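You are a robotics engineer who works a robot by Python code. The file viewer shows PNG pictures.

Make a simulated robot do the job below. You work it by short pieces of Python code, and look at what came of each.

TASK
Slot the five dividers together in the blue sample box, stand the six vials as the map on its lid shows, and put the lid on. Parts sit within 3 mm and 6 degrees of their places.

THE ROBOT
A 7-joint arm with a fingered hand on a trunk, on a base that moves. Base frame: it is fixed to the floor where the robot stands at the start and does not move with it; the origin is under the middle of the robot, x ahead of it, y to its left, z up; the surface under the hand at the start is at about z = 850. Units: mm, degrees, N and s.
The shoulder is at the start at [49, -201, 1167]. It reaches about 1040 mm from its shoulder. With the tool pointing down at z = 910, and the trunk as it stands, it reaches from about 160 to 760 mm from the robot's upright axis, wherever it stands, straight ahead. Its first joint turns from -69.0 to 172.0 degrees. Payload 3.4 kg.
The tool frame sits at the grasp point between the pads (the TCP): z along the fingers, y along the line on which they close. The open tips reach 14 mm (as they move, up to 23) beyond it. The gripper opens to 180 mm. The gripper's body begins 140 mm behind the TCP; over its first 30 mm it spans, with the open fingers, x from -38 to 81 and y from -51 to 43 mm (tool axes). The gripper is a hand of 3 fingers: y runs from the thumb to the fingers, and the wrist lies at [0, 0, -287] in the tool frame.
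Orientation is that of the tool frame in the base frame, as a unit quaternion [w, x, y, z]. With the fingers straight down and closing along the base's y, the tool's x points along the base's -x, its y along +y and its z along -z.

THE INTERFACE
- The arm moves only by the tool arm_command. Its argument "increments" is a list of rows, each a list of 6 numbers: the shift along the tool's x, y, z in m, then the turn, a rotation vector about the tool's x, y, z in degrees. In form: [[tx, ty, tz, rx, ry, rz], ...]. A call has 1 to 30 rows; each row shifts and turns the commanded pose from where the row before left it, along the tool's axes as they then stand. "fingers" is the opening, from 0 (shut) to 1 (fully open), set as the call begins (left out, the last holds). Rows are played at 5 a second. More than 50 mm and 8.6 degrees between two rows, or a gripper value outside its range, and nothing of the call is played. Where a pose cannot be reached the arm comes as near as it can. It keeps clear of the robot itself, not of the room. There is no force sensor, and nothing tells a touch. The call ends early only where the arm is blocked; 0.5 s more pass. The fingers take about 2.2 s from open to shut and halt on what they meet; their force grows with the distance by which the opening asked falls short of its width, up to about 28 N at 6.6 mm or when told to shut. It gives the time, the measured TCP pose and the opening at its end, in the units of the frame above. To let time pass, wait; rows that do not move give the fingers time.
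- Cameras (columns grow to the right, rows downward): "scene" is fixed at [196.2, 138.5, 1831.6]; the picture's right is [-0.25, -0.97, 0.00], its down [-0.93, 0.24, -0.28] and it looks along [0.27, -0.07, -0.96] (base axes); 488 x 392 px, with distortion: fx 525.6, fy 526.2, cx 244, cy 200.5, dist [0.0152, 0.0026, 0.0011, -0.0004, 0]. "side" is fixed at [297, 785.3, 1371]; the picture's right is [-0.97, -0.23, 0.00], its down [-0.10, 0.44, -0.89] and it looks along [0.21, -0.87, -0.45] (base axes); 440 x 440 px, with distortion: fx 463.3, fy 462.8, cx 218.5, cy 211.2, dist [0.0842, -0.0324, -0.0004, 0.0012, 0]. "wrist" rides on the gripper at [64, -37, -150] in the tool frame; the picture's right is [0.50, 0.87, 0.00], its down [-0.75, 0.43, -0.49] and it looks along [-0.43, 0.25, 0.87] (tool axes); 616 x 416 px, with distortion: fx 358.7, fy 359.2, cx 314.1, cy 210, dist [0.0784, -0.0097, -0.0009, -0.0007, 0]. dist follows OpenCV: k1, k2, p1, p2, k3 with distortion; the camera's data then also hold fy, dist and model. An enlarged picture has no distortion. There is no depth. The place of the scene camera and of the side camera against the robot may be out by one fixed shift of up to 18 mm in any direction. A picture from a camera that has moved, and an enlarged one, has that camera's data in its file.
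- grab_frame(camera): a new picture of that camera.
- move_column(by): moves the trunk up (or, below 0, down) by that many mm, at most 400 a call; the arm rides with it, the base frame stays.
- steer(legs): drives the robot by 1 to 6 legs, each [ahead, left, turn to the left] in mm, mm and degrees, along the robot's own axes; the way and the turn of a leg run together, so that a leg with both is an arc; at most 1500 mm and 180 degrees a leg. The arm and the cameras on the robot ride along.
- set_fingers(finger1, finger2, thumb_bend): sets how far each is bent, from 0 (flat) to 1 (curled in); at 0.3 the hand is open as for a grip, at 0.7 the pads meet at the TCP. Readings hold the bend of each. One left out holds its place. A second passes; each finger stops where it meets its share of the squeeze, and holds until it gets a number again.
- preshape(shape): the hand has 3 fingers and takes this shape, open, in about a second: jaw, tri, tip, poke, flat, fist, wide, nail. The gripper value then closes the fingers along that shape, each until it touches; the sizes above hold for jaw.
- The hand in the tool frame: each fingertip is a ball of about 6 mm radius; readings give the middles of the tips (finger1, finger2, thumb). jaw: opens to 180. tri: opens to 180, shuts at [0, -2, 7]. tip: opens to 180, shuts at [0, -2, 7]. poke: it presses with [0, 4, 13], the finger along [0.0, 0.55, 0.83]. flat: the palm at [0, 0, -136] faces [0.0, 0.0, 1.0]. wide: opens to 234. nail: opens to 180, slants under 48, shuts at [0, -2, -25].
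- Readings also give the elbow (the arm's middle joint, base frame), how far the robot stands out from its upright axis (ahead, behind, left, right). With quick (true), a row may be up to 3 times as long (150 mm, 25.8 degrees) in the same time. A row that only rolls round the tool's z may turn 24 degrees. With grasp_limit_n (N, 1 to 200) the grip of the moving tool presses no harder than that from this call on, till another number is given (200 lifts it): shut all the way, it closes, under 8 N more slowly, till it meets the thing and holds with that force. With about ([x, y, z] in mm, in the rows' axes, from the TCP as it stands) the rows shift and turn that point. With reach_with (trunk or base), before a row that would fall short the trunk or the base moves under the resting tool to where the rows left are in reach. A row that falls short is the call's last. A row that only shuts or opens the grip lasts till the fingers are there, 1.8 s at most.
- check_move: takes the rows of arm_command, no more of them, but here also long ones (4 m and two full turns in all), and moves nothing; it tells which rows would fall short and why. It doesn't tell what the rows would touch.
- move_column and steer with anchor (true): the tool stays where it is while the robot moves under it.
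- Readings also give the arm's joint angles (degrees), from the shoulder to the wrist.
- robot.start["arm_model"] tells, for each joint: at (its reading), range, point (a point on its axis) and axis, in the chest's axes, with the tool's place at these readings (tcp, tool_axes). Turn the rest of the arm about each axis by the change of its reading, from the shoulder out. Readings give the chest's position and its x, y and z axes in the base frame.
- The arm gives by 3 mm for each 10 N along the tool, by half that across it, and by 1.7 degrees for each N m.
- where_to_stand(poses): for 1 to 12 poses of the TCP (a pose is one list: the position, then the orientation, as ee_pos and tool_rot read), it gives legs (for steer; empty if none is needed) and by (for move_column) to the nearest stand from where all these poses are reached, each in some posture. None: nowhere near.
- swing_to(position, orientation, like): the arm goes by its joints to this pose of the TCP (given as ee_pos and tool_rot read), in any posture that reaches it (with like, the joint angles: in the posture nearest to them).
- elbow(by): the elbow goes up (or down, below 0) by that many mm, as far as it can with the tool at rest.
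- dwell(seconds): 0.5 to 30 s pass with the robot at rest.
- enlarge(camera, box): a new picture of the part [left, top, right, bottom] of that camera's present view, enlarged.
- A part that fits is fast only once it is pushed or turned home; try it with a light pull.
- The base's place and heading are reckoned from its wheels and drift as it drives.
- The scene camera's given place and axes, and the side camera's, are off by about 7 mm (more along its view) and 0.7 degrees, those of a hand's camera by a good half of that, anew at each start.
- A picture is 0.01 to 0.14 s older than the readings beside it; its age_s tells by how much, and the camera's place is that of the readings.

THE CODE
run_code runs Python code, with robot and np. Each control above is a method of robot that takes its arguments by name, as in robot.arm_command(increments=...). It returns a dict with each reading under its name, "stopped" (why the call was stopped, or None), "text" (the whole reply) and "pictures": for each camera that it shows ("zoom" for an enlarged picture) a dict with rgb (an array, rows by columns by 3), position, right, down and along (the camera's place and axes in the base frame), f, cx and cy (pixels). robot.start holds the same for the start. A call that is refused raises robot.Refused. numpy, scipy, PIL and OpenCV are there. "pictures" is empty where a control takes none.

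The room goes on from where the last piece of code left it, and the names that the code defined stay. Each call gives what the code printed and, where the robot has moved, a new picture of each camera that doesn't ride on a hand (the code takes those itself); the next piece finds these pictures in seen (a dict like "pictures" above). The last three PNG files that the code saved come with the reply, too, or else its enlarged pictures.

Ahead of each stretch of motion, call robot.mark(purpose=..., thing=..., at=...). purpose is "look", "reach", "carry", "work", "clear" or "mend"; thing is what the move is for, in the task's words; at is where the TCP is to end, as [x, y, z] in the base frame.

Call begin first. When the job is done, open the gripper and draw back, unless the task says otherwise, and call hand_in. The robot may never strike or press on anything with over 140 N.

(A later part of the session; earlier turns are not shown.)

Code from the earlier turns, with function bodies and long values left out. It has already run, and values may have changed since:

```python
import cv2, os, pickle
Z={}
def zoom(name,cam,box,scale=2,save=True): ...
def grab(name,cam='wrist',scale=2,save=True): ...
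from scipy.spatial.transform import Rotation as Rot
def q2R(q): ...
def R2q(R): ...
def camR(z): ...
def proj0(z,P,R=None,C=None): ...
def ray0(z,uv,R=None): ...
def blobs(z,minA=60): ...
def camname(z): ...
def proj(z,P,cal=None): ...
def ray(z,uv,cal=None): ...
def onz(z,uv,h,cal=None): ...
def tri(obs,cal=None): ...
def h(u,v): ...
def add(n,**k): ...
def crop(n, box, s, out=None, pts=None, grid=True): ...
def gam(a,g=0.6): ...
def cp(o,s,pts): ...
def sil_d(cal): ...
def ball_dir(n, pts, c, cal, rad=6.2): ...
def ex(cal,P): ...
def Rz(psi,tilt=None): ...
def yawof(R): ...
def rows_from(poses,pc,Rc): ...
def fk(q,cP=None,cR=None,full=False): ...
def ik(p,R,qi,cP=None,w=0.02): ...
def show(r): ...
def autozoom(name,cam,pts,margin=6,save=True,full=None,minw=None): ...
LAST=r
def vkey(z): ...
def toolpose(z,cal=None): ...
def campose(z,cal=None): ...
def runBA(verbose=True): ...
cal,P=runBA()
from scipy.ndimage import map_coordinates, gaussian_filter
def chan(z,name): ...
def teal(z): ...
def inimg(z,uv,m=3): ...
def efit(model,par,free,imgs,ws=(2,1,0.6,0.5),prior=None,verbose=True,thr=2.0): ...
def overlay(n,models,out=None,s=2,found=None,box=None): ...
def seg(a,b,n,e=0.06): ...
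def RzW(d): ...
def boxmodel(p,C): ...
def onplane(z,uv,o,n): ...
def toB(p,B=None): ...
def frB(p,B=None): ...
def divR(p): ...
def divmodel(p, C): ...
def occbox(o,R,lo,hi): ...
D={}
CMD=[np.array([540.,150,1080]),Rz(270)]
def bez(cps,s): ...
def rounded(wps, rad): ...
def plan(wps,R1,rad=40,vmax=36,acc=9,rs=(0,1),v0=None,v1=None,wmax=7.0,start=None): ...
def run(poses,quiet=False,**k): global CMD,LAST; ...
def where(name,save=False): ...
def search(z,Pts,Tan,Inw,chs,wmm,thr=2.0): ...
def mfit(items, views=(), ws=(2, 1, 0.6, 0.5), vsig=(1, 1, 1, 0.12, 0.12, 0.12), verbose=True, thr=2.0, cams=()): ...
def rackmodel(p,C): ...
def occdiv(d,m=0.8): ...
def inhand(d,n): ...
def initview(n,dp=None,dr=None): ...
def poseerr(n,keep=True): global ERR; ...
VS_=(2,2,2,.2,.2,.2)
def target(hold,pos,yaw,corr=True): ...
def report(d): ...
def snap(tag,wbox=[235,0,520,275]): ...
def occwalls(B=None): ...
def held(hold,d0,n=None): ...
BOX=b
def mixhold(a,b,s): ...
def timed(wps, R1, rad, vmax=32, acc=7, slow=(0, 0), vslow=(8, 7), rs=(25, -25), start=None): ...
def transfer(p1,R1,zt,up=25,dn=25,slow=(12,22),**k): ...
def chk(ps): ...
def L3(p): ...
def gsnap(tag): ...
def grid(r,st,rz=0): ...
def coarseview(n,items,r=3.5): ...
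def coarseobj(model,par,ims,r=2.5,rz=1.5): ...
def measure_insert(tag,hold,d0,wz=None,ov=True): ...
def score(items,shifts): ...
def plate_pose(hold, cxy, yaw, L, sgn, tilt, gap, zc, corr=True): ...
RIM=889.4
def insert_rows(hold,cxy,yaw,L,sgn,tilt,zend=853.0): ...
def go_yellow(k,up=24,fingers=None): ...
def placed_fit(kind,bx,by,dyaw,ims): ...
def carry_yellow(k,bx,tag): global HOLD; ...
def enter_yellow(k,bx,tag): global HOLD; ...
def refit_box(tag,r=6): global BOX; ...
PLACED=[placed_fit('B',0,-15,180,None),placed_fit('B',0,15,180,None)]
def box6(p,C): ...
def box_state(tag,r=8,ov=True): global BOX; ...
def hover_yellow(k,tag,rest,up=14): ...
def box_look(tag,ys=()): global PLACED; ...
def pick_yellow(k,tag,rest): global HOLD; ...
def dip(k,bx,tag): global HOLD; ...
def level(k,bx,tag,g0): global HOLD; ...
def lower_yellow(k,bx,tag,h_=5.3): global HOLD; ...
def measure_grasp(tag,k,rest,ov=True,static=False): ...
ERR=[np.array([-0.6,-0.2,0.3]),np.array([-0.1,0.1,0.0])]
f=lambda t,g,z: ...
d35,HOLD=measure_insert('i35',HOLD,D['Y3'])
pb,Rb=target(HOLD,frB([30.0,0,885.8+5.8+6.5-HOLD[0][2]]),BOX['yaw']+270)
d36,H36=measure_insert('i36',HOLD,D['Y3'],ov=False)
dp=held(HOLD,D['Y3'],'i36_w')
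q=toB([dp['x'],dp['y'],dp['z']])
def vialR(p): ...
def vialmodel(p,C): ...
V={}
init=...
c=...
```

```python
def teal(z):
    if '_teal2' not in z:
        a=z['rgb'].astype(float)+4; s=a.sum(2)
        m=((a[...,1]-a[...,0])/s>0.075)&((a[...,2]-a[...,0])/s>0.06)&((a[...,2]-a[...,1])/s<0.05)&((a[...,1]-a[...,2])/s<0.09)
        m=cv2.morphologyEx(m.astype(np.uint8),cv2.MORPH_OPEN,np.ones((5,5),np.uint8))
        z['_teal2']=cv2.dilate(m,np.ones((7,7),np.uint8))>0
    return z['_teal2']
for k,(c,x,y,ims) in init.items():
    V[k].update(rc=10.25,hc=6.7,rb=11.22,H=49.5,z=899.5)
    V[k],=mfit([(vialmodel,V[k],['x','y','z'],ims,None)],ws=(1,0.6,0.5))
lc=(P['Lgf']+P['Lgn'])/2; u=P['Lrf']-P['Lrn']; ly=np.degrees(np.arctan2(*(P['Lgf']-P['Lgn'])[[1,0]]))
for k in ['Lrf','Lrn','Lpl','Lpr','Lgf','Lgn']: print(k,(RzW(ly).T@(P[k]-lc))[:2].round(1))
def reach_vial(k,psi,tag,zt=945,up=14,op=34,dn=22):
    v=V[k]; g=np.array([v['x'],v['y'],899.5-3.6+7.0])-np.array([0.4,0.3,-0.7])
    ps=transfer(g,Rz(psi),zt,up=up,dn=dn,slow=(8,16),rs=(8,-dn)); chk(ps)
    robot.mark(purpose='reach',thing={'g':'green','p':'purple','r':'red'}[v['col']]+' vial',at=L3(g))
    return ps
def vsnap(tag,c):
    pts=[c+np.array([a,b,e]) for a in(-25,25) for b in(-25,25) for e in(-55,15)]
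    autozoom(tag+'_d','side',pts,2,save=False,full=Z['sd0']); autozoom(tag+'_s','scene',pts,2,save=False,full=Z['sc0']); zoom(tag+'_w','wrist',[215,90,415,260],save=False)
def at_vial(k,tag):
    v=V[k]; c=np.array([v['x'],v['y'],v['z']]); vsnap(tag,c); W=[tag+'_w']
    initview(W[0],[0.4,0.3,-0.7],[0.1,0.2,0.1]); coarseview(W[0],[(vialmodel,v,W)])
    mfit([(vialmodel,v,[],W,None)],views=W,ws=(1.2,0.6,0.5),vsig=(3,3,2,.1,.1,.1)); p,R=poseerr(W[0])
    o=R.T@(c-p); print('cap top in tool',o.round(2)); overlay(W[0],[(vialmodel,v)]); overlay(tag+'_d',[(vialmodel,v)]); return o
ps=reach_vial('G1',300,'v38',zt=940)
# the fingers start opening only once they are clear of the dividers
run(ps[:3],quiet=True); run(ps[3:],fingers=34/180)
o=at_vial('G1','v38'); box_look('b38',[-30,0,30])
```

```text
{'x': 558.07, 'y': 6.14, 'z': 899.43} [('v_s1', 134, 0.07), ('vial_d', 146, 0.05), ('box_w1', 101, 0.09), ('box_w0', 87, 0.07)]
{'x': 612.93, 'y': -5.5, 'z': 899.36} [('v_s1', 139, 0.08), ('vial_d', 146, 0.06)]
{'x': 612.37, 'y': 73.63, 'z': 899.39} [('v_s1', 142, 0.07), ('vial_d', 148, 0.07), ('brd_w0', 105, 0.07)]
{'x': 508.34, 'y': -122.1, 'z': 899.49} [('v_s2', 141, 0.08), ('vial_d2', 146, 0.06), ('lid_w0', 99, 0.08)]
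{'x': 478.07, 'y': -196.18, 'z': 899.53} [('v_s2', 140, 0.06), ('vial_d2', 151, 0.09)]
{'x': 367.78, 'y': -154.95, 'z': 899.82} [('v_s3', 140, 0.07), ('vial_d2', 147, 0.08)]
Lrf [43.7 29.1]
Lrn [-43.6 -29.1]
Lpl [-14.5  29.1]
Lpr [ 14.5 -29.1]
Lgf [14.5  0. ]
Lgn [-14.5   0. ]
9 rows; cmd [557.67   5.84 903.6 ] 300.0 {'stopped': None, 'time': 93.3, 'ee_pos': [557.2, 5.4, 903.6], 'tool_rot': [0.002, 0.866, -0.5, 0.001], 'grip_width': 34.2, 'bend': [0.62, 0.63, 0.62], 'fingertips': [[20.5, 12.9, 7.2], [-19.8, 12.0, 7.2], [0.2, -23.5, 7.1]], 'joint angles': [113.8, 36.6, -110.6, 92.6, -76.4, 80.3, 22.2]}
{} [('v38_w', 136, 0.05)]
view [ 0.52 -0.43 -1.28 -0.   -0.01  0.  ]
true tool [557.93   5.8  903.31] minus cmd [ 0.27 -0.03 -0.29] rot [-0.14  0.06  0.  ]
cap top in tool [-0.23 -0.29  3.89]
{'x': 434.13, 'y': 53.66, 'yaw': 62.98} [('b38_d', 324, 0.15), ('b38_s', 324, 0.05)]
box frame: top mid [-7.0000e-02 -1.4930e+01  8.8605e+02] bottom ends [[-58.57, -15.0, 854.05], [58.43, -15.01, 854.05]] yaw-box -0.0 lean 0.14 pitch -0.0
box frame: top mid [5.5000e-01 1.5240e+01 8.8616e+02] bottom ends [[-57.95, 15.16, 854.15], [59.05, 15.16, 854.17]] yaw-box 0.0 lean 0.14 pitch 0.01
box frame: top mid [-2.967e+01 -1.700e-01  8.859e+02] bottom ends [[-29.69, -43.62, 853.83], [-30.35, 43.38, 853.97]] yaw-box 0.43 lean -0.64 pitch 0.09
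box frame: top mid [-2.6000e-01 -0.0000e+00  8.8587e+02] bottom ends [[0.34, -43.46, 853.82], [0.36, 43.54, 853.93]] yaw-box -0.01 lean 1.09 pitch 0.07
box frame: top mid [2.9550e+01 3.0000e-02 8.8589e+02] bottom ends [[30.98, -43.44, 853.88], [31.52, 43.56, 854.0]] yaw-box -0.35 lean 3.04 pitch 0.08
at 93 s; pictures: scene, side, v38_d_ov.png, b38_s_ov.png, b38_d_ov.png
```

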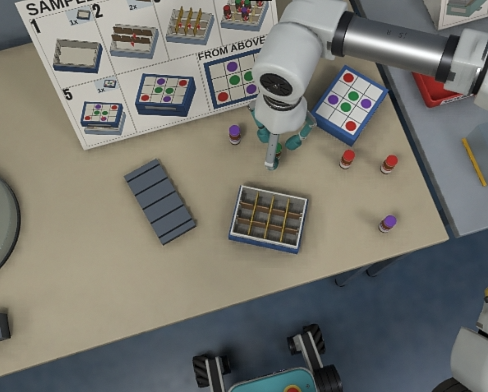

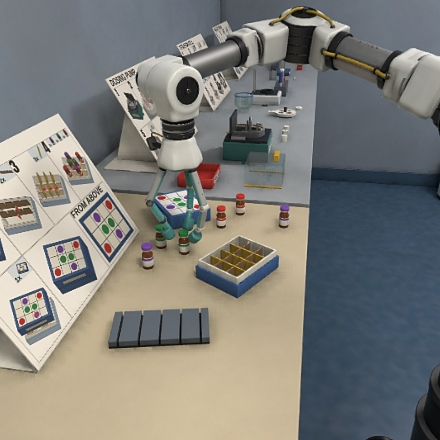

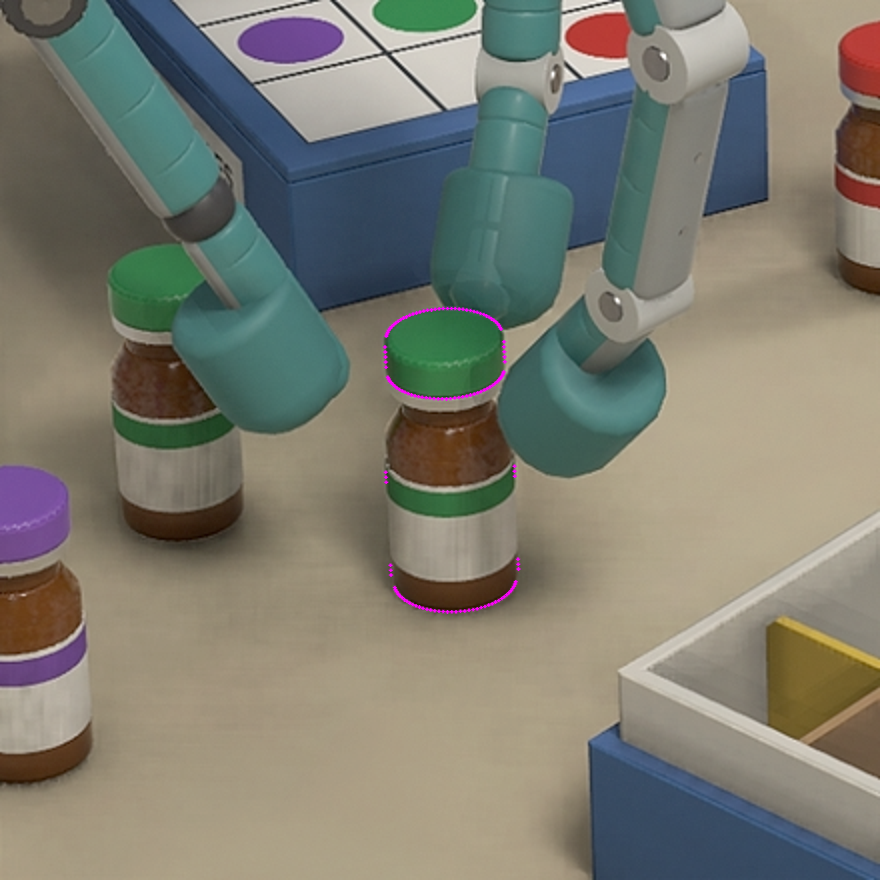

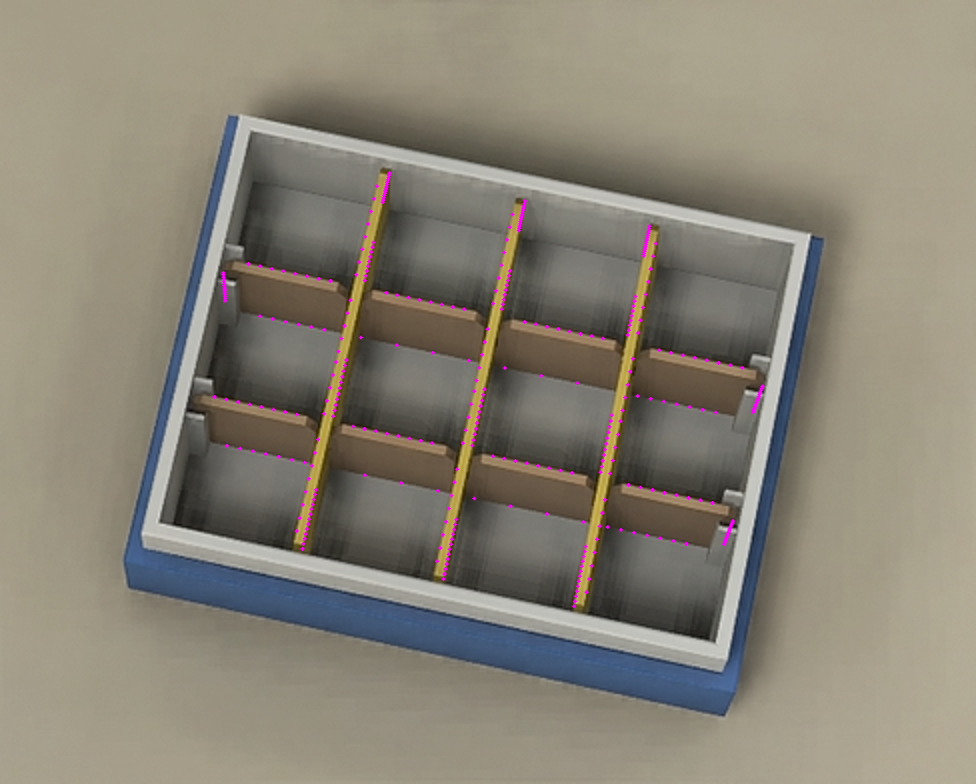

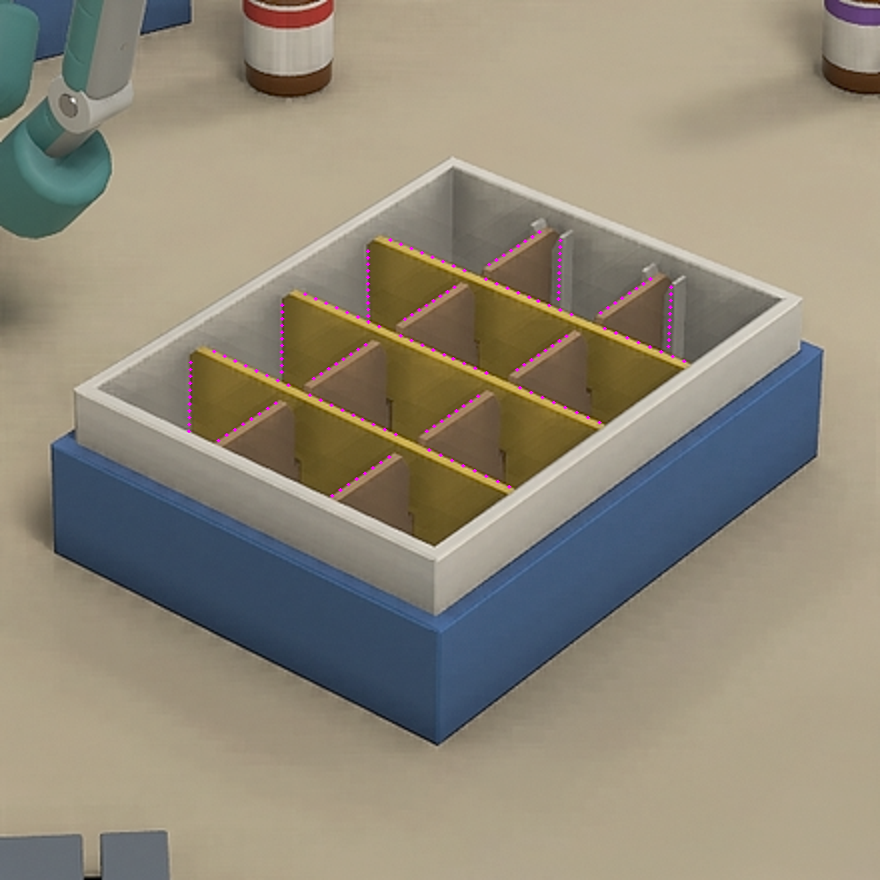

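```python
VF=['x','y','z','ax','ay']
def vhold(v,n):
    p,R=toolpose(Z[n]); o=R.T@(np.array([v['x'],v['y'],v['z']])-p); a=R.T@vialR(v)[:,2]
    print('in hand: cap top',o.round(2),'axis lean (tool x,y) deg',np.degrees(a[:2]).round(2)); return o,a
def grip_vial(k,tag,ov=True):
    global VH
    run([(CMD[0],CMD[1])],fingers=0,grasp_limit_n=8)
    v=dict(V[k]); vsnap(tag,np.array([v['x'],v['y'],v['z']])); initview(tag+'_w'); ims=[tag+'_w',tag+'_d',tag+'_s']
    v=coarseobj(vialmodel,v,ims,2,1.5); v,=mfit([(vialmodel,v,VF,ims,{'ax':3,'ay':3})],ws=(1.5,1,0.6,0.5)); VH=vhold(v,tag+'_w')
    if ov: overlay(tag+'_w',[(vialmodel,v)]); overlay(tag+'_d',[(vialmodel,v)])
grip_vial('G1','v39')
```

```text
1 rows; cmd [557.67   5.84 903.6 ] 300.0 {'stopped': None, 'time': 94.8, 'ee_pos': [557.2, 5.4, 903.5], 'tool_rot': [0.002, 0.866, -0.5, 0.001], 'grip_width': 18.7, 'bend': [0.67, 0.66, 0.66], 'fingertips': [[11.3, 6.3, 7.8], [-13.2, 7.6, 7.2], [0.1, -13.8, 5.6]], 'joint angles': [113.8, 36.6, -110.6, 92.6, -76.4, 80.2, 22.2]}
{'x': 557.42, 'y': 7.66, 'z': 900.36, 'ax': -0.49, 'ay': -0.86} [('v39_w', 76, 0.06), ('v39_d', 77, 0.09), ('v39_s', 21, 0.35)]
in hand: cap top [-1.87 -0.49  2.95] axis lean (tool x,y) deg [-0.76  0.62]
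at 95 s; pictures: scene, side, v39_w_ov.png, v39_d_ov.png
```

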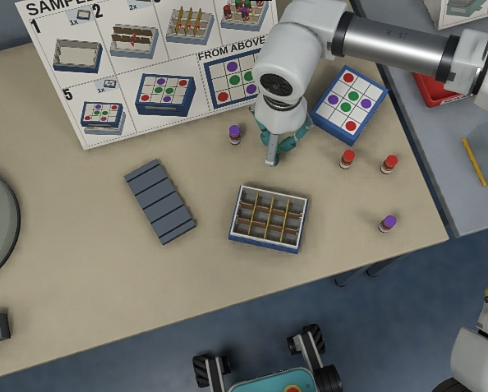

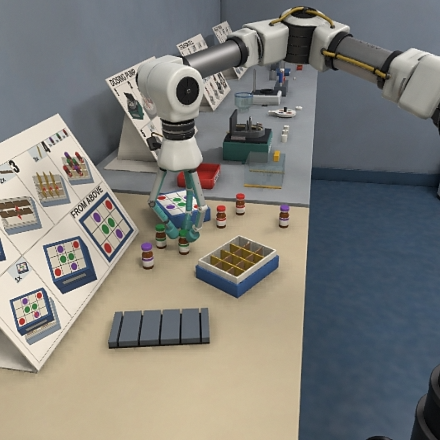

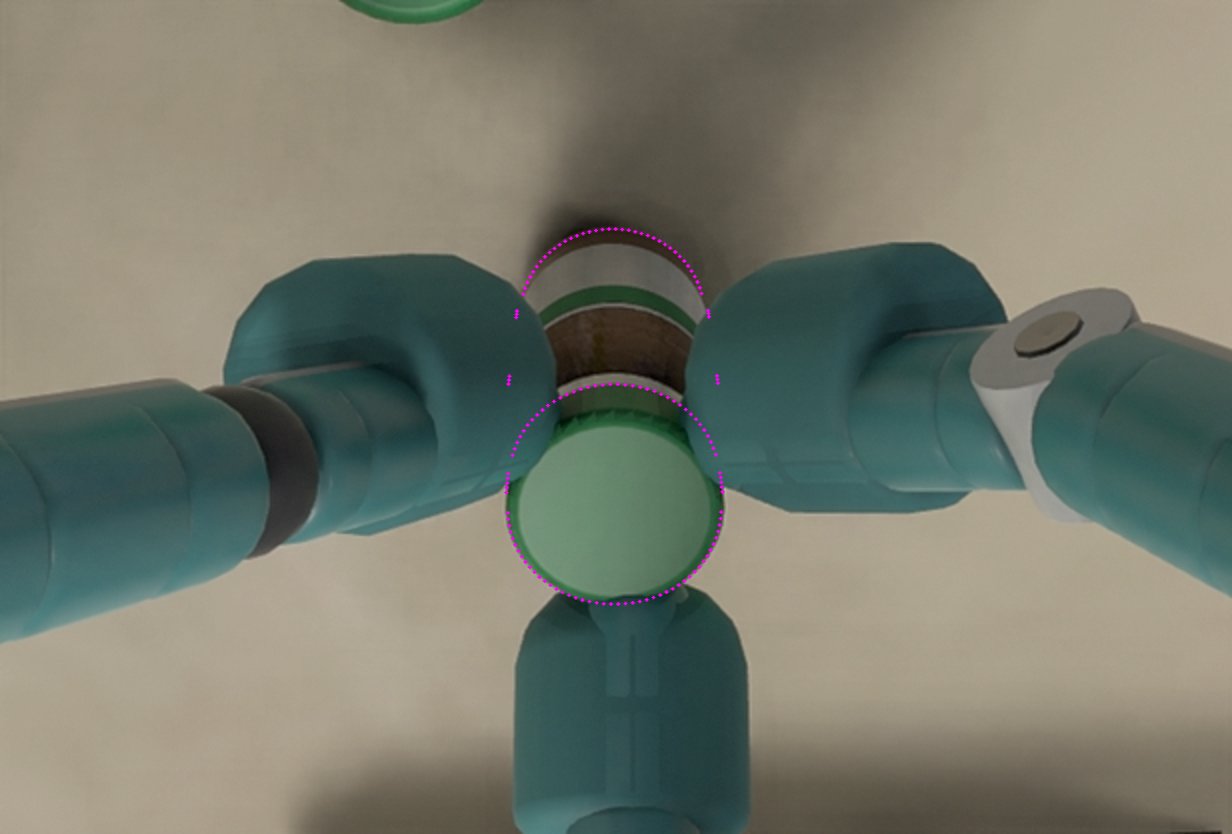

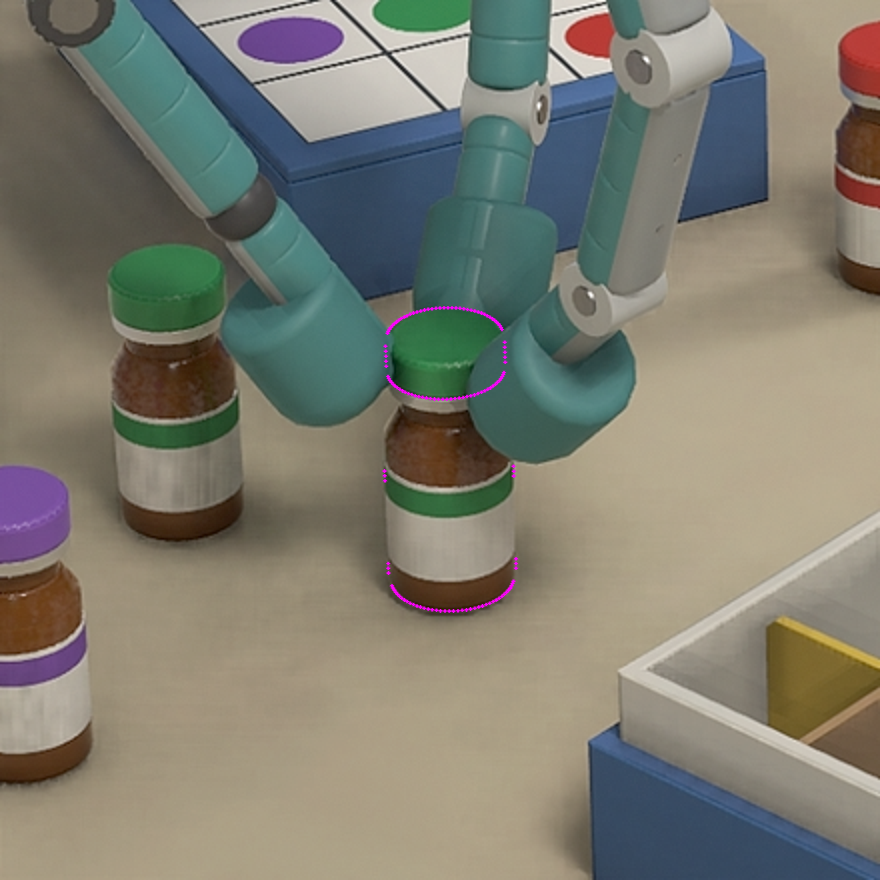

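```python
INBOX=[]
def vtarget(vh,pos,psi):
    o,a=vh; R=Rz(psi); w=R@a; ax=np.cross(w,[0,0,1.]); Rt=Rot.from_rotvec(ax*np.arcsin(np.linalg.norm(ax))/max(np.linalg.norm(ax),1e-9)).as_matrix()@R
    p=np.array(pos,float)-Rt@o
    return p-ERR[0],Rot.from_rotvec(-np.radians(ERR[1])).as_matrix()@Rt
def vreport(v):
    o=np.array([v['x'],v['y'],v['z']]); a=vialR(v)[:,2]
    print('box frame: cap top',toB(o).round(2),'foot',toB(o-49.5*a).round(2),'tilt',round(np.degrees(np.arccos(min(1,a[2]))),2))
def occvial(v): return occbox(np.array([v['x'],v['y'],v['z']]),RzW(0),[-10.5,-10.5,-49.5],[10.5,10.5,0.3])
def measure_vial(k,tag,ov=True):
    global VH
    snap(tag,[200,40,500,290]); refit_box(tag,3); w=[tag+'_w']; initview(w[0]); coarseview(w[0],[(boxmodel,BOX,w)])
    mfit([(boxmodel,BOX,[],w,None)],views=w,ws=(1.5,1,0.6,0.5),vsig=VS_); p,R=poseerr(w[0])
    c=p+R@VH[0]; a=R@VH[1]; v=dict(V[k]); v.update(x=c[0],y=c[1],z=c[2],ax=-np.degrees(a[1]),ay=np.degrees(a[0]),occ=occwalls()+[occdiv(d) for d in PLACED]+[occvial(u) for u in INBOX])
    print('predicted'); vreport(v); ims=w+[tag+'_d',tag+'_s']
    v=coarseobj(vialmodel,v,ims,2,1.5); v,=mfit([(vialmodel,v,VF,ims,{'ax':3,'ay':3})],ws=(1.5,1,0.6,0.5)); vreport(v); VH=vhold(v,w[0])
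    if ov: overlay(w[0],[(vialmodel,v),(boxmodel,BOX)]); overlay(tag+'_d',[(vialmodel,v)])
    return v
NAME={'g':'green vial','p':'purple vial','r':'red vial'}
def carry_vial(k,cell,psi,tag,zt=966,dn=12):
    global ERR
    ERR=[np.array([0.2,0.2,-0.5]),np.array([0,0.1,0.])]
    pt,Rt=vtarget(VH,frB([cell[0],cell[1],893.5+49.5]),psi)
    ps=transfer(pt,Rt,zt,up=40,dn=dn,slow=(6,8),rs=(25,-10)); chk(ps)
    robot.mark(purpose='carry',thing=NAME[V[k]['col']],at=L3([pt[0],pt[1],pt[2]-39.6])); run(ps); return measure_vial(k,tag)
VH=(np.array([-1.0,-0.4,3.0]),VH[1])
v40=carry_vial('G1',(15,0),296,'v40',zt=962,dn=6)
```

```text
11 rows; cmd [440.87  65.73 946.49] 296.0 {'stopped': None, 'time': 97.5, 'ee_pos': [439.8, 66.6, 947.5], 'tool_rot': [0.002, 0.849, -0.528, -0.008], 'grip_width': 18.6, 'bend': [0.67, 0.66, 0.65], 'fingertips': [[11.3, 6.3, 7.8], [-13.2, 7.6, 7.2], [0.3, -14.9, 5.4]], 'joint angles': [119.9, 34.6, -107.7, 110.2, -71.9, 80.4, 44.6]}
{'x': 434.14, 'y': 53.66, 'yaw': 62.99} [('v40_d', 298, 0.2), ('v40_s', 274, 0.06)]
{} [('v40_w', 209, 0.07)]
view [ 0.53  0.03 -0.33 -0.    0.04  0.05]
true tool [439.76  66.63 946.91] minus cmd [-1.11  0.9   0.42] rot [-0.05  0.31  0.37]
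predicted
box frame: cap top [ 15.01   1.51 943.91] foot [ 14.89   1.66 894.42] tilt 0.22
{'x': 439.99, 'y': 68.61, 'z': 944.45, 'ax': 0.78, 'ay': 0.64} [('v40_w', 69, 0.11), ('v40_d', 69, 0.19), ('v40_s', 26, 0.22)]
box frame: cap top [ 15.98   1.58 944.45] foot [ 16.32   2.39 894.96] tilt 1.01
in hand: cap top [-1.64 -1.13  2.47] axis lean (tool x,y) deg [0.17 0.61]
at 97 s; pictures: scene, side, v40_w_ov.png, v40_d_ov.png
```

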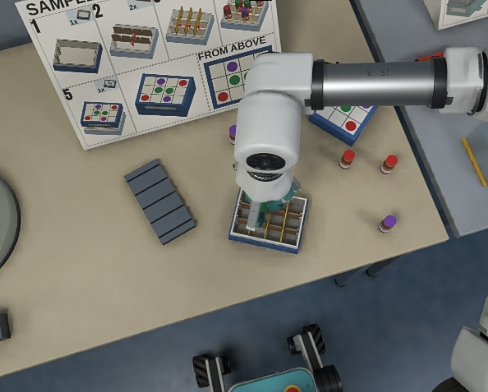

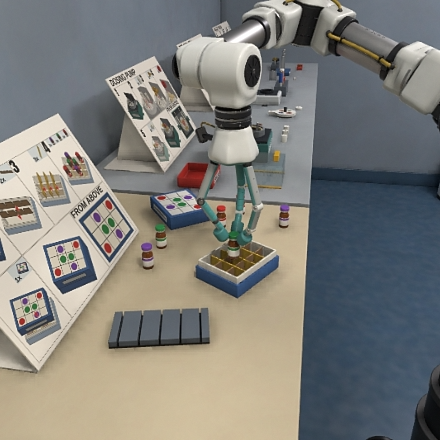

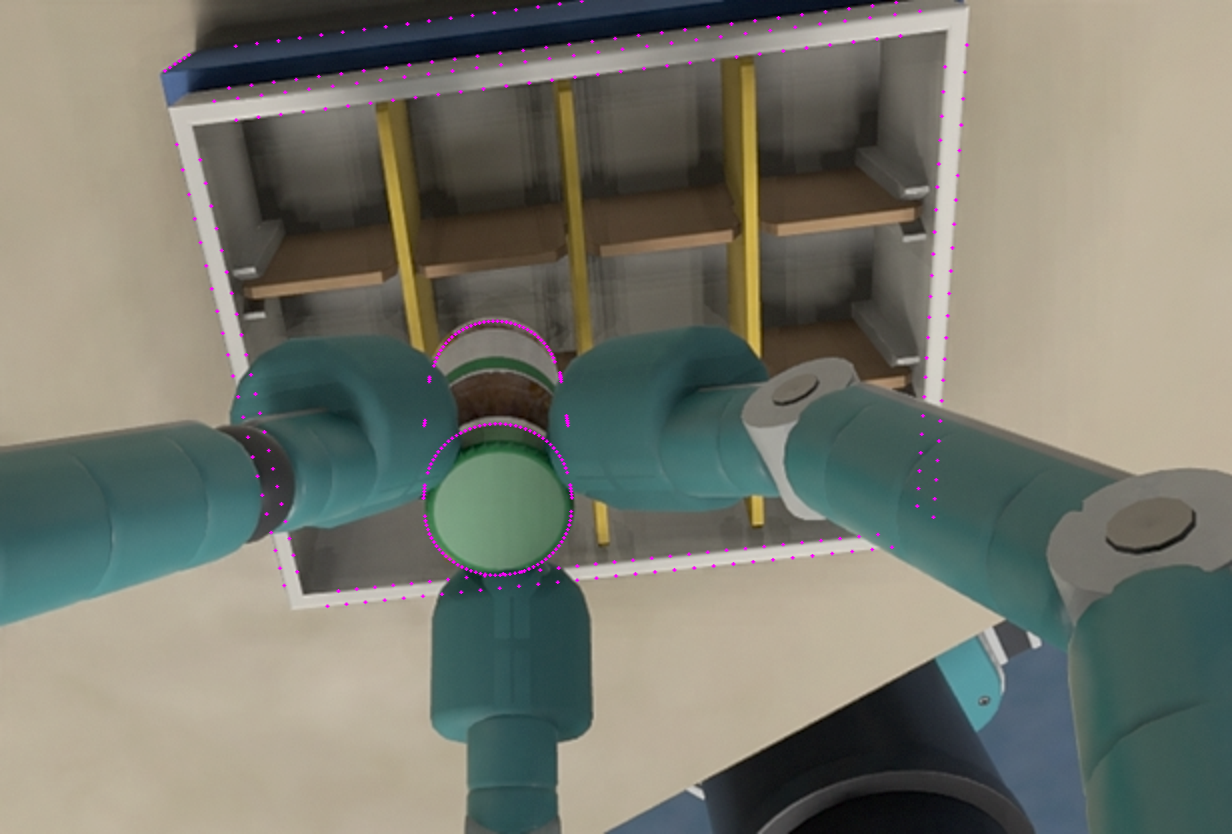

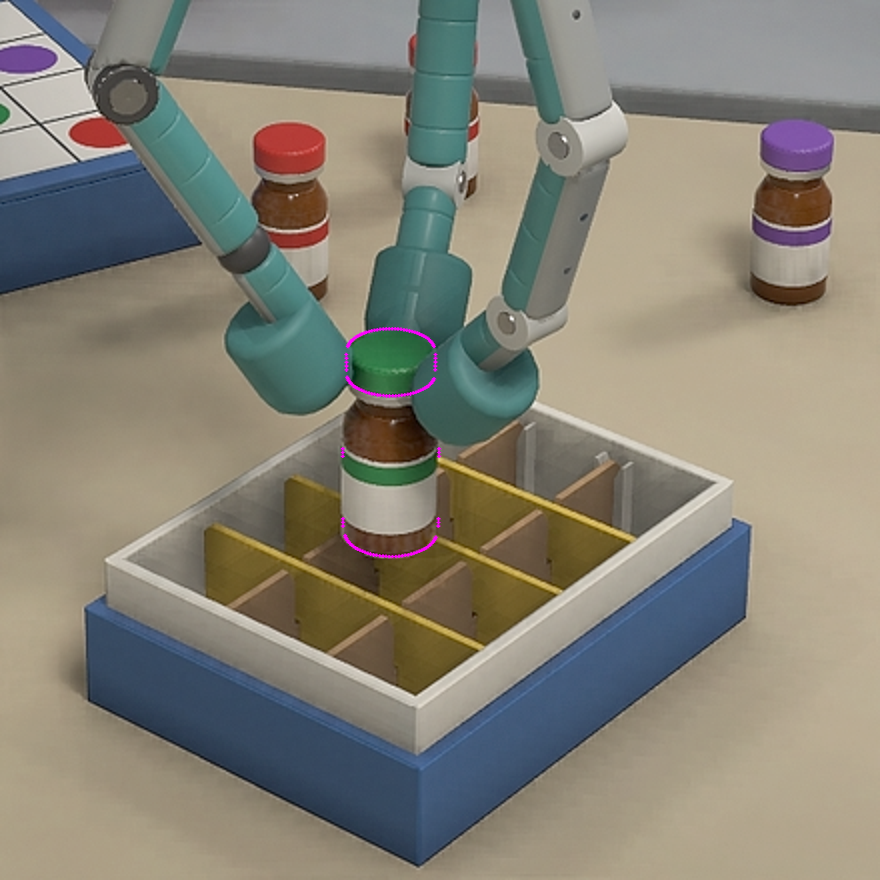

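```python
def lower_vial(k,cell,psi,tag):
    global ERR
    ERR=[0.65*ERR[0]+0.35*np.array([0.2,0.3,-0.6]),ERR[1]]
    pb,Rb=vtarget(VH,frB([cell[0],cell[1],853.9+49.5]),psi); c=CMD[0]
    run(timed([[pb[0],pb[1],c[2]-4],pb],Rb,[(2,2)],vmax=8,acc=3,slow=(4,3),vslow=(3.5,3),rs=(0,-30))); return measure_vial(k,tag)
v41=lower_vial('G1',(15,0),296,'v41')
```

```text
8 rows; cmd [441.34  64.38 905.82] 295.63 {'stopped': None, 'time': 99.3, 'ee_pos': [440.1, 64.1, 906.9], 'tool_rot': [0.004, 0.847, -0.532, -0.001], 'grip_width': 18.8, 'bend': [0.67, 0.66, 0.65], 'fingertips': [[11.3, 6.3, 7.8], [-13.2, 7.6, 7.2], [0.3, -14.9, 5.4]], 'joint angles': [116.9, 33.8, -110.5, 111.1, -76.3, 76.8, 46.7]}
{'x': 434.14, 'y': 53.66, 'yaw': 62.99} [('v41_d', 278, 0.2), ('v41_s', 274, 0.06)]
{} [('v41_w', 226, 0.08)]
view [ 0.25  0.2  -0.42  0.07  0.09  0.08]
true tool [440.98  65.29 906.24] minus cmd [-0.36  0.91  0.42] rot [0.19 0.34 0.22]
predicted
box frame: cap top [ 1.5340e+01 -1.7000e-01  9.0377e+02] foot [ 1.5510e+01 -6.0000e-02  8.5427e+02] tilt 0.24
{'x': 439.96, 'y': 68.66, 'z': 904.78, 'ax': -0.96, 'ay': 1.75} [('v41_w', 30, 0.21), ('v41_d', 22, 0.18), ('v41_s', 19, 0.26)]
box frame: cap top [ 16.     1.63 904.78] foot [ 14.58   2.6  855.31] tilt 1.99
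in hand: cap top [-3.47 -0.56  1.46] axis lean (tool x,y) deg [-0.15 -1.46]
at 99 s; pictures: scene, side, v41_w_ov.png, v41_d_ov.png
```

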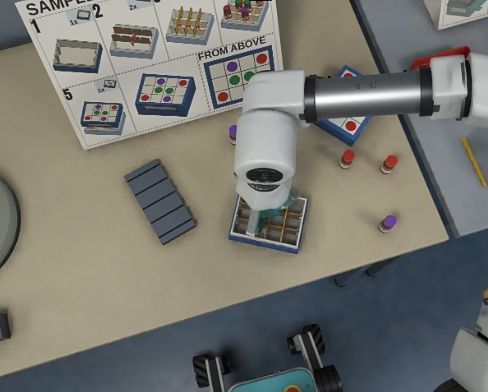

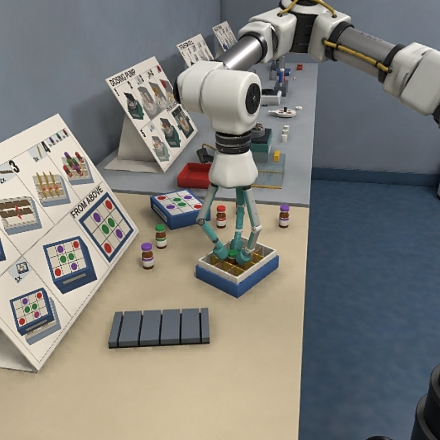

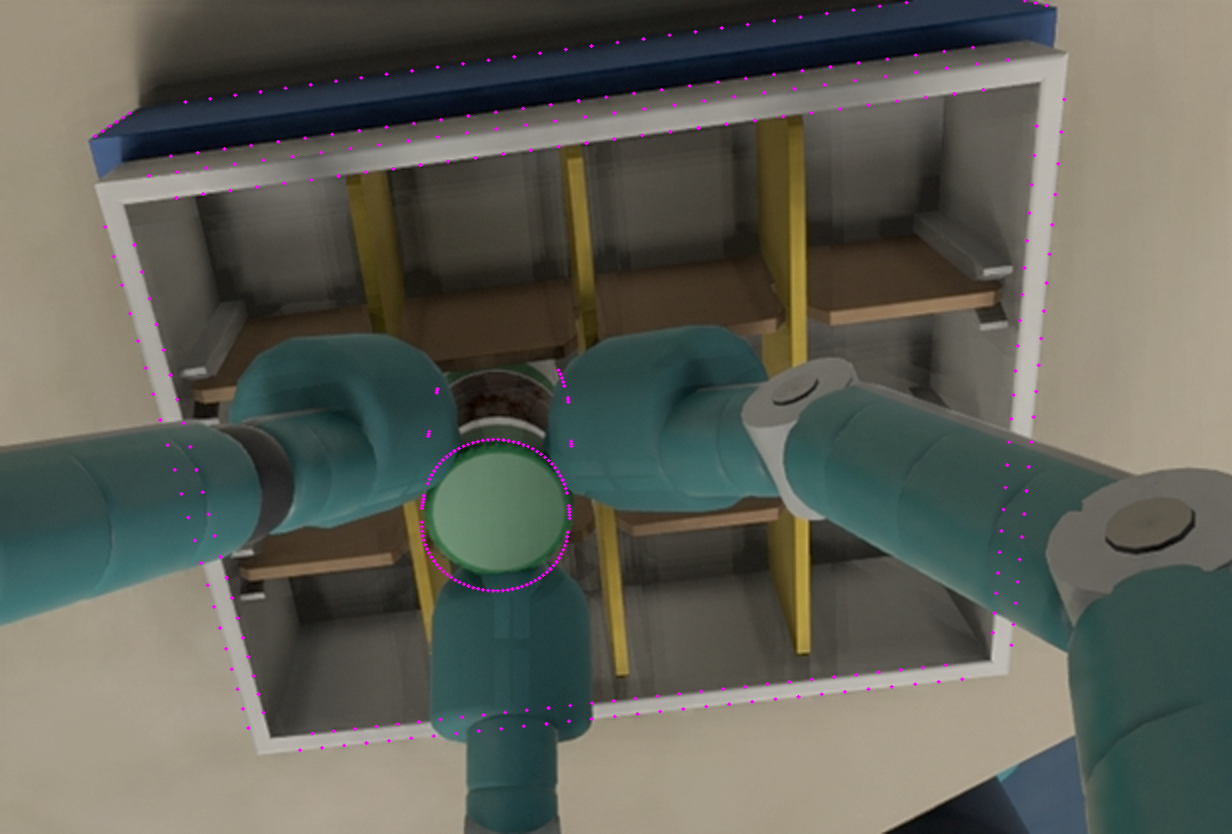

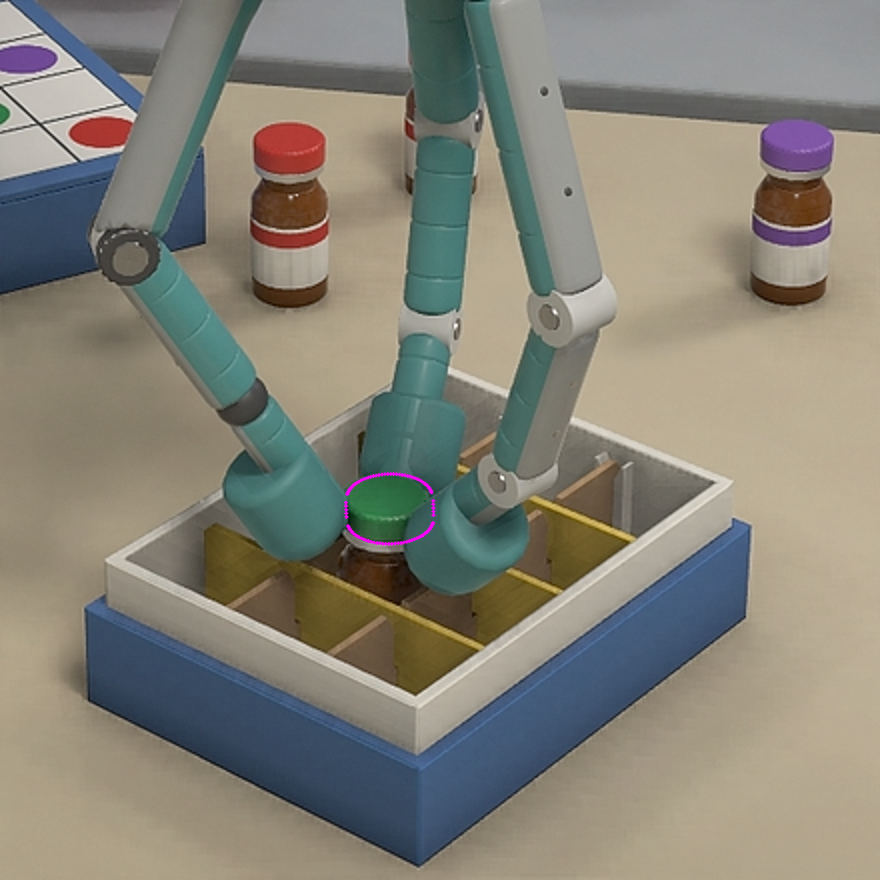

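```python
_chan0=chan
def chan(z,name):
    if name=='g':
        if '_cg2' not in z:
            a=z['rgb'].astype(float)+4; s=a.sum(2); z['_cg2']=gaussian_filter(np.clip(np.minimum(a[...,1]-a[...,0],a[...,1]-a[...,2])/s*300,-10,60),0.6)
        return z['_cg2']
    return _chan0(z,name)
def release_vial(k,cell,op=30):
    robot.mark(purpose='clear',thing=NAME[V[k]['col']],at=L3(CMD[0]+[0,0,20]))
    run([(CMD[0]-[0,0,0.2],CMD[1])],fingers=op/180)
    c=frB([cell[0],cell[1],903.4]); v=dict(V[k]); v.update(x=c[0],y=c[1],z=c[2],ax=0,ay=0,cell=cell); INBOX.append(v)
def vials_look(tag,ov=True):
    zoom(tag+'_s','scene',[220,172,320,262],save=False); zoom(tag+'_d','side',[190,218,285,313],save=False); refit_box(tag,3); out=[]
    for i,u in enumerate(INBOX):
        c=frB([u['cell'][0],u['cell'][1],903.4]); u.update(x=c[0],y=c[1])
    for i,u in enumerate(INBOX):
        v=dict(u); v['occ']=occwalls()+[occdiv(d) for d in PLACED]+[occvial(w) for j,w in enumerate(INBOX) if j!=i]; ims=[tag+'_s',tag+'_d']
        v=coarseobj(vialmodel,v,ims,3,0); v,=mfit([(vialmodel,v,['x','y','z'],ims,None)],ws=(1.2,0.6,0.5),verbose=False); print(u['col'],u['cell'],'cap top',toB([v['x'],v['y'],v['z']]).round(2)); out.append(v)
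    if ov:
        for n in[tag+'_s',tag+'_d']: overlay(n,[(vialmodel,v) for v in out])
release_vial('G1',(15,0))
ps=reach_vial('G2',273,'v42',zt=945,up=16); run(ps,fingers=34/180)
o=at_vial('G2','v42'); vials_look('b42')
```

```text
1 rows; cmd [441.34  64.38 905.62] 295.63 {'stopped': None, 'time': 100.6, 'ee_pos': [440.1, 65.1, 906.4], 'tool_rot': [0.003, 0.847, -0.532, -0.001], 'grip_width': 30.6, 'bend': [0.63, 0.64, 0.63], 'fingertips': [[18.1, 11.7, 7.2], [-18.0, 9.9, 6.9], [0.2, -21.1, 7.0]], 'joint angles': [116.8, 33.9, -110.5, 111.3, -76.5, 76.7, 46.7]}
14 rows; cmd [612.53  -5.8  903.6 ] 273.0 {'stopped': None, 'time': 103.8, 'ee_pos': [612.5, -4.6, 904.1], 'tool_rot': [0.001, 0.727, -0.687, -0.003], 'grip_width': 35.0, 'bend': [0.62, 0.63, 0.62], 'fingertips': [[19.9, 12.3, 7.0], [-21.0, 11.1, 7.1], [0.0, -23.3, 6.3]], 'joint angles': [112.2, 33.2, -111.8, 80.6, -74.2, 80.3, 40.2]}
{} [('v42_w', 130, 0.04)]
view [ 0.7  -1.16 -0.89  0.01 -0.02  0.  ]
true tool [612.97  -4.76 903.9 ] minus cmd [0.44 1.04 0.3 ] rot [0.14 0.32 0.02]
cap top in tool [0.75 0.05 4.53]
{'x': 434.1, 'y': 53.64, 'yaw': 62.99} [('b42_d', 324, 0.16), ('b42_s', 324, 0.05)]
g (15, 0) cap top [ 1.5320e+01 -4.5000e-01  9.0377e+02]
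at 104 s; pictures: scene, side, v42_d_ov.png, b42_s_ov.png, b42_d_ov.png
```

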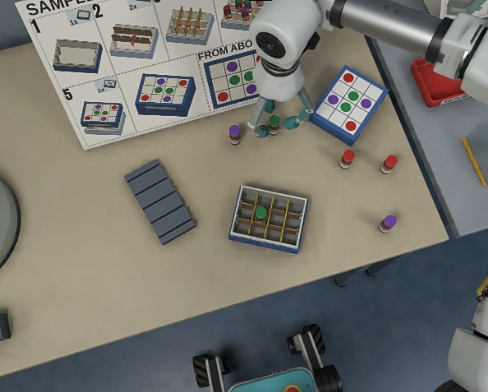

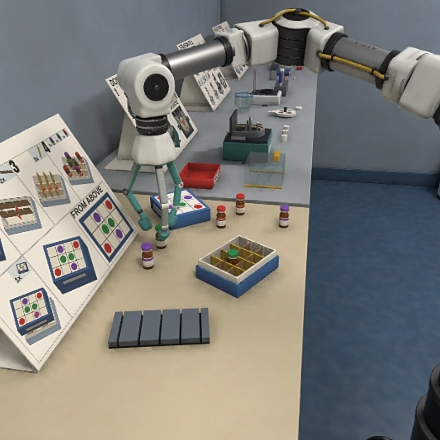

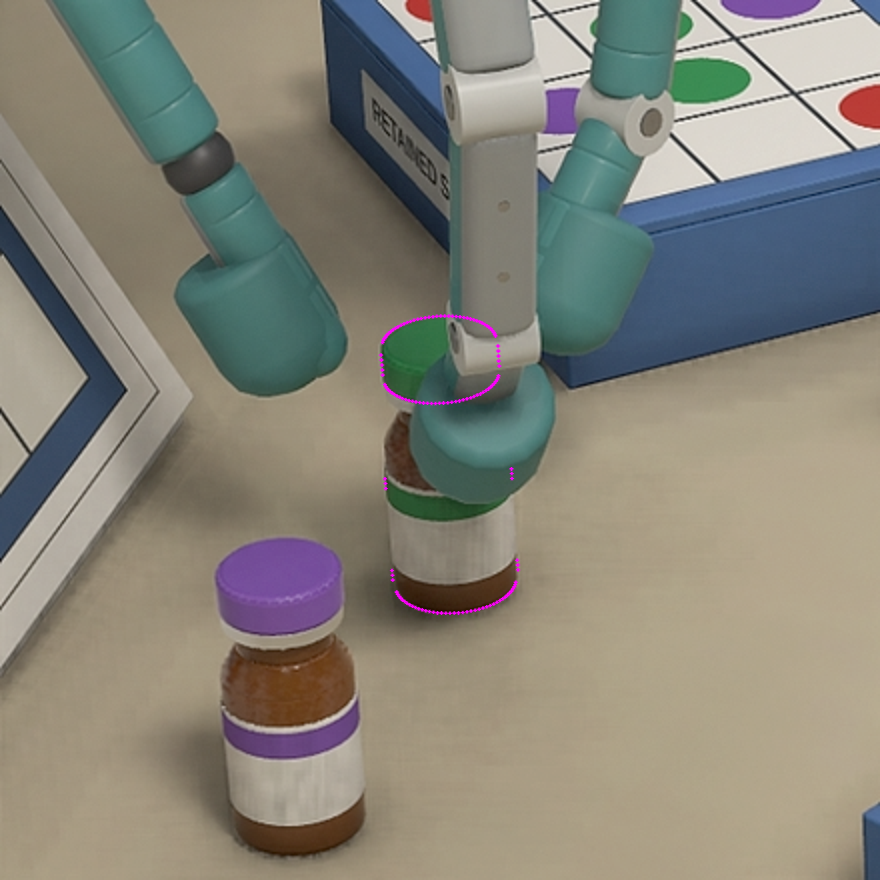

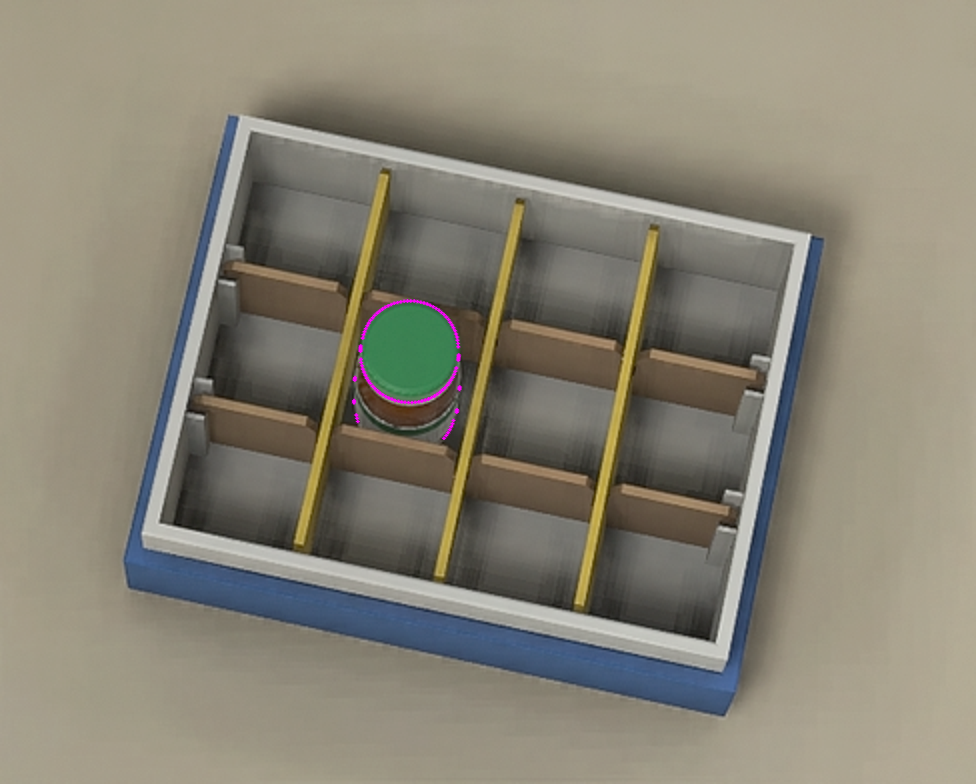

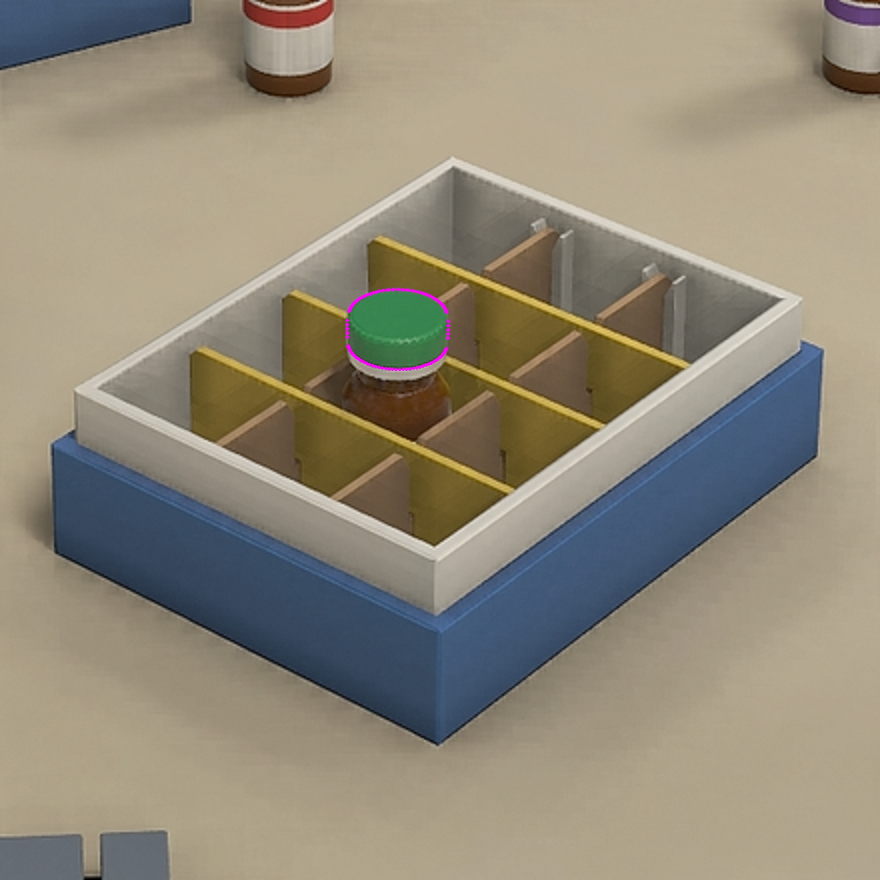

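```python
def grip_vial(k,tag,o,ov=False):
    global VH
    dz=float(np.clip(o[2]-3.5,-0.5,1.5)); dxy=o[:2]*(np.abs(o[:2])>0.9)*0.8
    run([(CMD[0]+CMD[1]@np.r_[dxy,dz],CMD[1])],fingers=0,grasp_limit_n=8)
    v=dict(V[k]); vsnap(tag,np.array([v['x'],v['y'],v['z']])); initview(tag+'_w'); ims=[tag+'_w',tag+'_d',tag+'_s']
    v=coarseobj(vialmodel,v,ims,2,1.5); v,=mfit([(vialmodel,v,VF,ims,{'ax':3,'ay':3})],ws=(1.5,1,0.6,0.5)); VH=vhold(v,tag+'_w')
    if ov: overlay(tag+'_w',[(vialmodel,v)]); overlay(tag+'_d',[(vialmodel,v)])
    assert 16<LAST['grip_width']<22 and np.abs(VH[0][:2]).max()<3 and 1<VH[0][2]<5 and np.abs(VH[1][:2]).max()<0.07
grip_vial('G2','v43',o)
v44=carry_vial('G2',(-15,0),273,'v44',zt=970,dn=14)
```

```text
1 rows; cmd [612.53  -5.8  902.57] 273.0 {'stopped': None, 'time': 104.6, 'ee_pos': [611.7, -4.2, 903.6], 'tool_rot': [0.001, 0.727, -0.687, -0.003], 'grip_width': 18.6, 'bend': [0.66, 0.66, 0.65], 'fingertips': [[13.6, 6.5, 7.8], [-14.7, 7.8, 7.3], [-0.6, -15.1, 6.7]], 'joint angles': [113.5, 33.1, -113.3, 81.0, -73.2, 79.5, 40.2]}
{'x': 613.3, 'y': -3.69, 'z': 899.51, 'ax': -1.58, 'ay': 0.29} [('v43_w', 93, 0.18), ('v43_d', 80, 0.1), ('v43_s', 87, 0.09)]
in hand: cap top [-1.05 -0.41  3.35] axis lean (tool x,y) deg [-1.72 -0.06]
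13 rows; cmd [426.73  38.91 946.82] 273.0 {'stopped': None, 'time': 107.7, 'ee_pos': [426.3, 39.3, 947.4], 'tool_rot': [-0.012, 0.725, -0.688, -0.013], 'grip_width': 18.6, 'bend': [0.67, 0.66, 0.65], 'fingertips': [[11.4, 5.9, 6.8], [-13.9, 6.9, 7.2], [0.7, -15.6, 5.3]], 'joint angles': [123.0, 40.2, -110.8, 115.4, -71.9, 77.6, 66.6]}
{'x': 434.13, 'y': 53.63, 'yaw': 62.99} [('v44_d', 310, 0.18), ('v44_s', 267, 0.06)]
{} [('v44_w', 223, 0.06)]
view [-0.01 -0.5   0.08  0.32  0.2  -0.03]
true tool [426.49  39.1  945.88] minus cmd [-0.24  0.19 -0.94] rot [0.6  0.36 0.03]
predicted
box frame: cap top [-1.5190e+01  4.5000e-01  9.4257e+02] foot [-1.4830e+01  8.8000e-01  8.9308e+02] tilt 0.65
{'x': 427.67, 'y': 40.62, 'z': 944.46, 'ax': 0.71, 'ay': 0.27} [('v44_w', 69, 0.06), ('v44_d', 62, 0.32), ('v44_s', 44, 0.46)]
box frame: cap top [-1.4520e+01 -1.5000e-01  9.4446e+02] foot [-1.4080e+01  3.3000e-01  8.9497e+02] tilt 0.76
in hand: cap top [-1.4  -1.26  1.48] axis lean (tool x,y) deg [-1.6  -0.06]
at 108 s; pictures: scene, side, v44_w_ov.png, v44_d_ov.png
```

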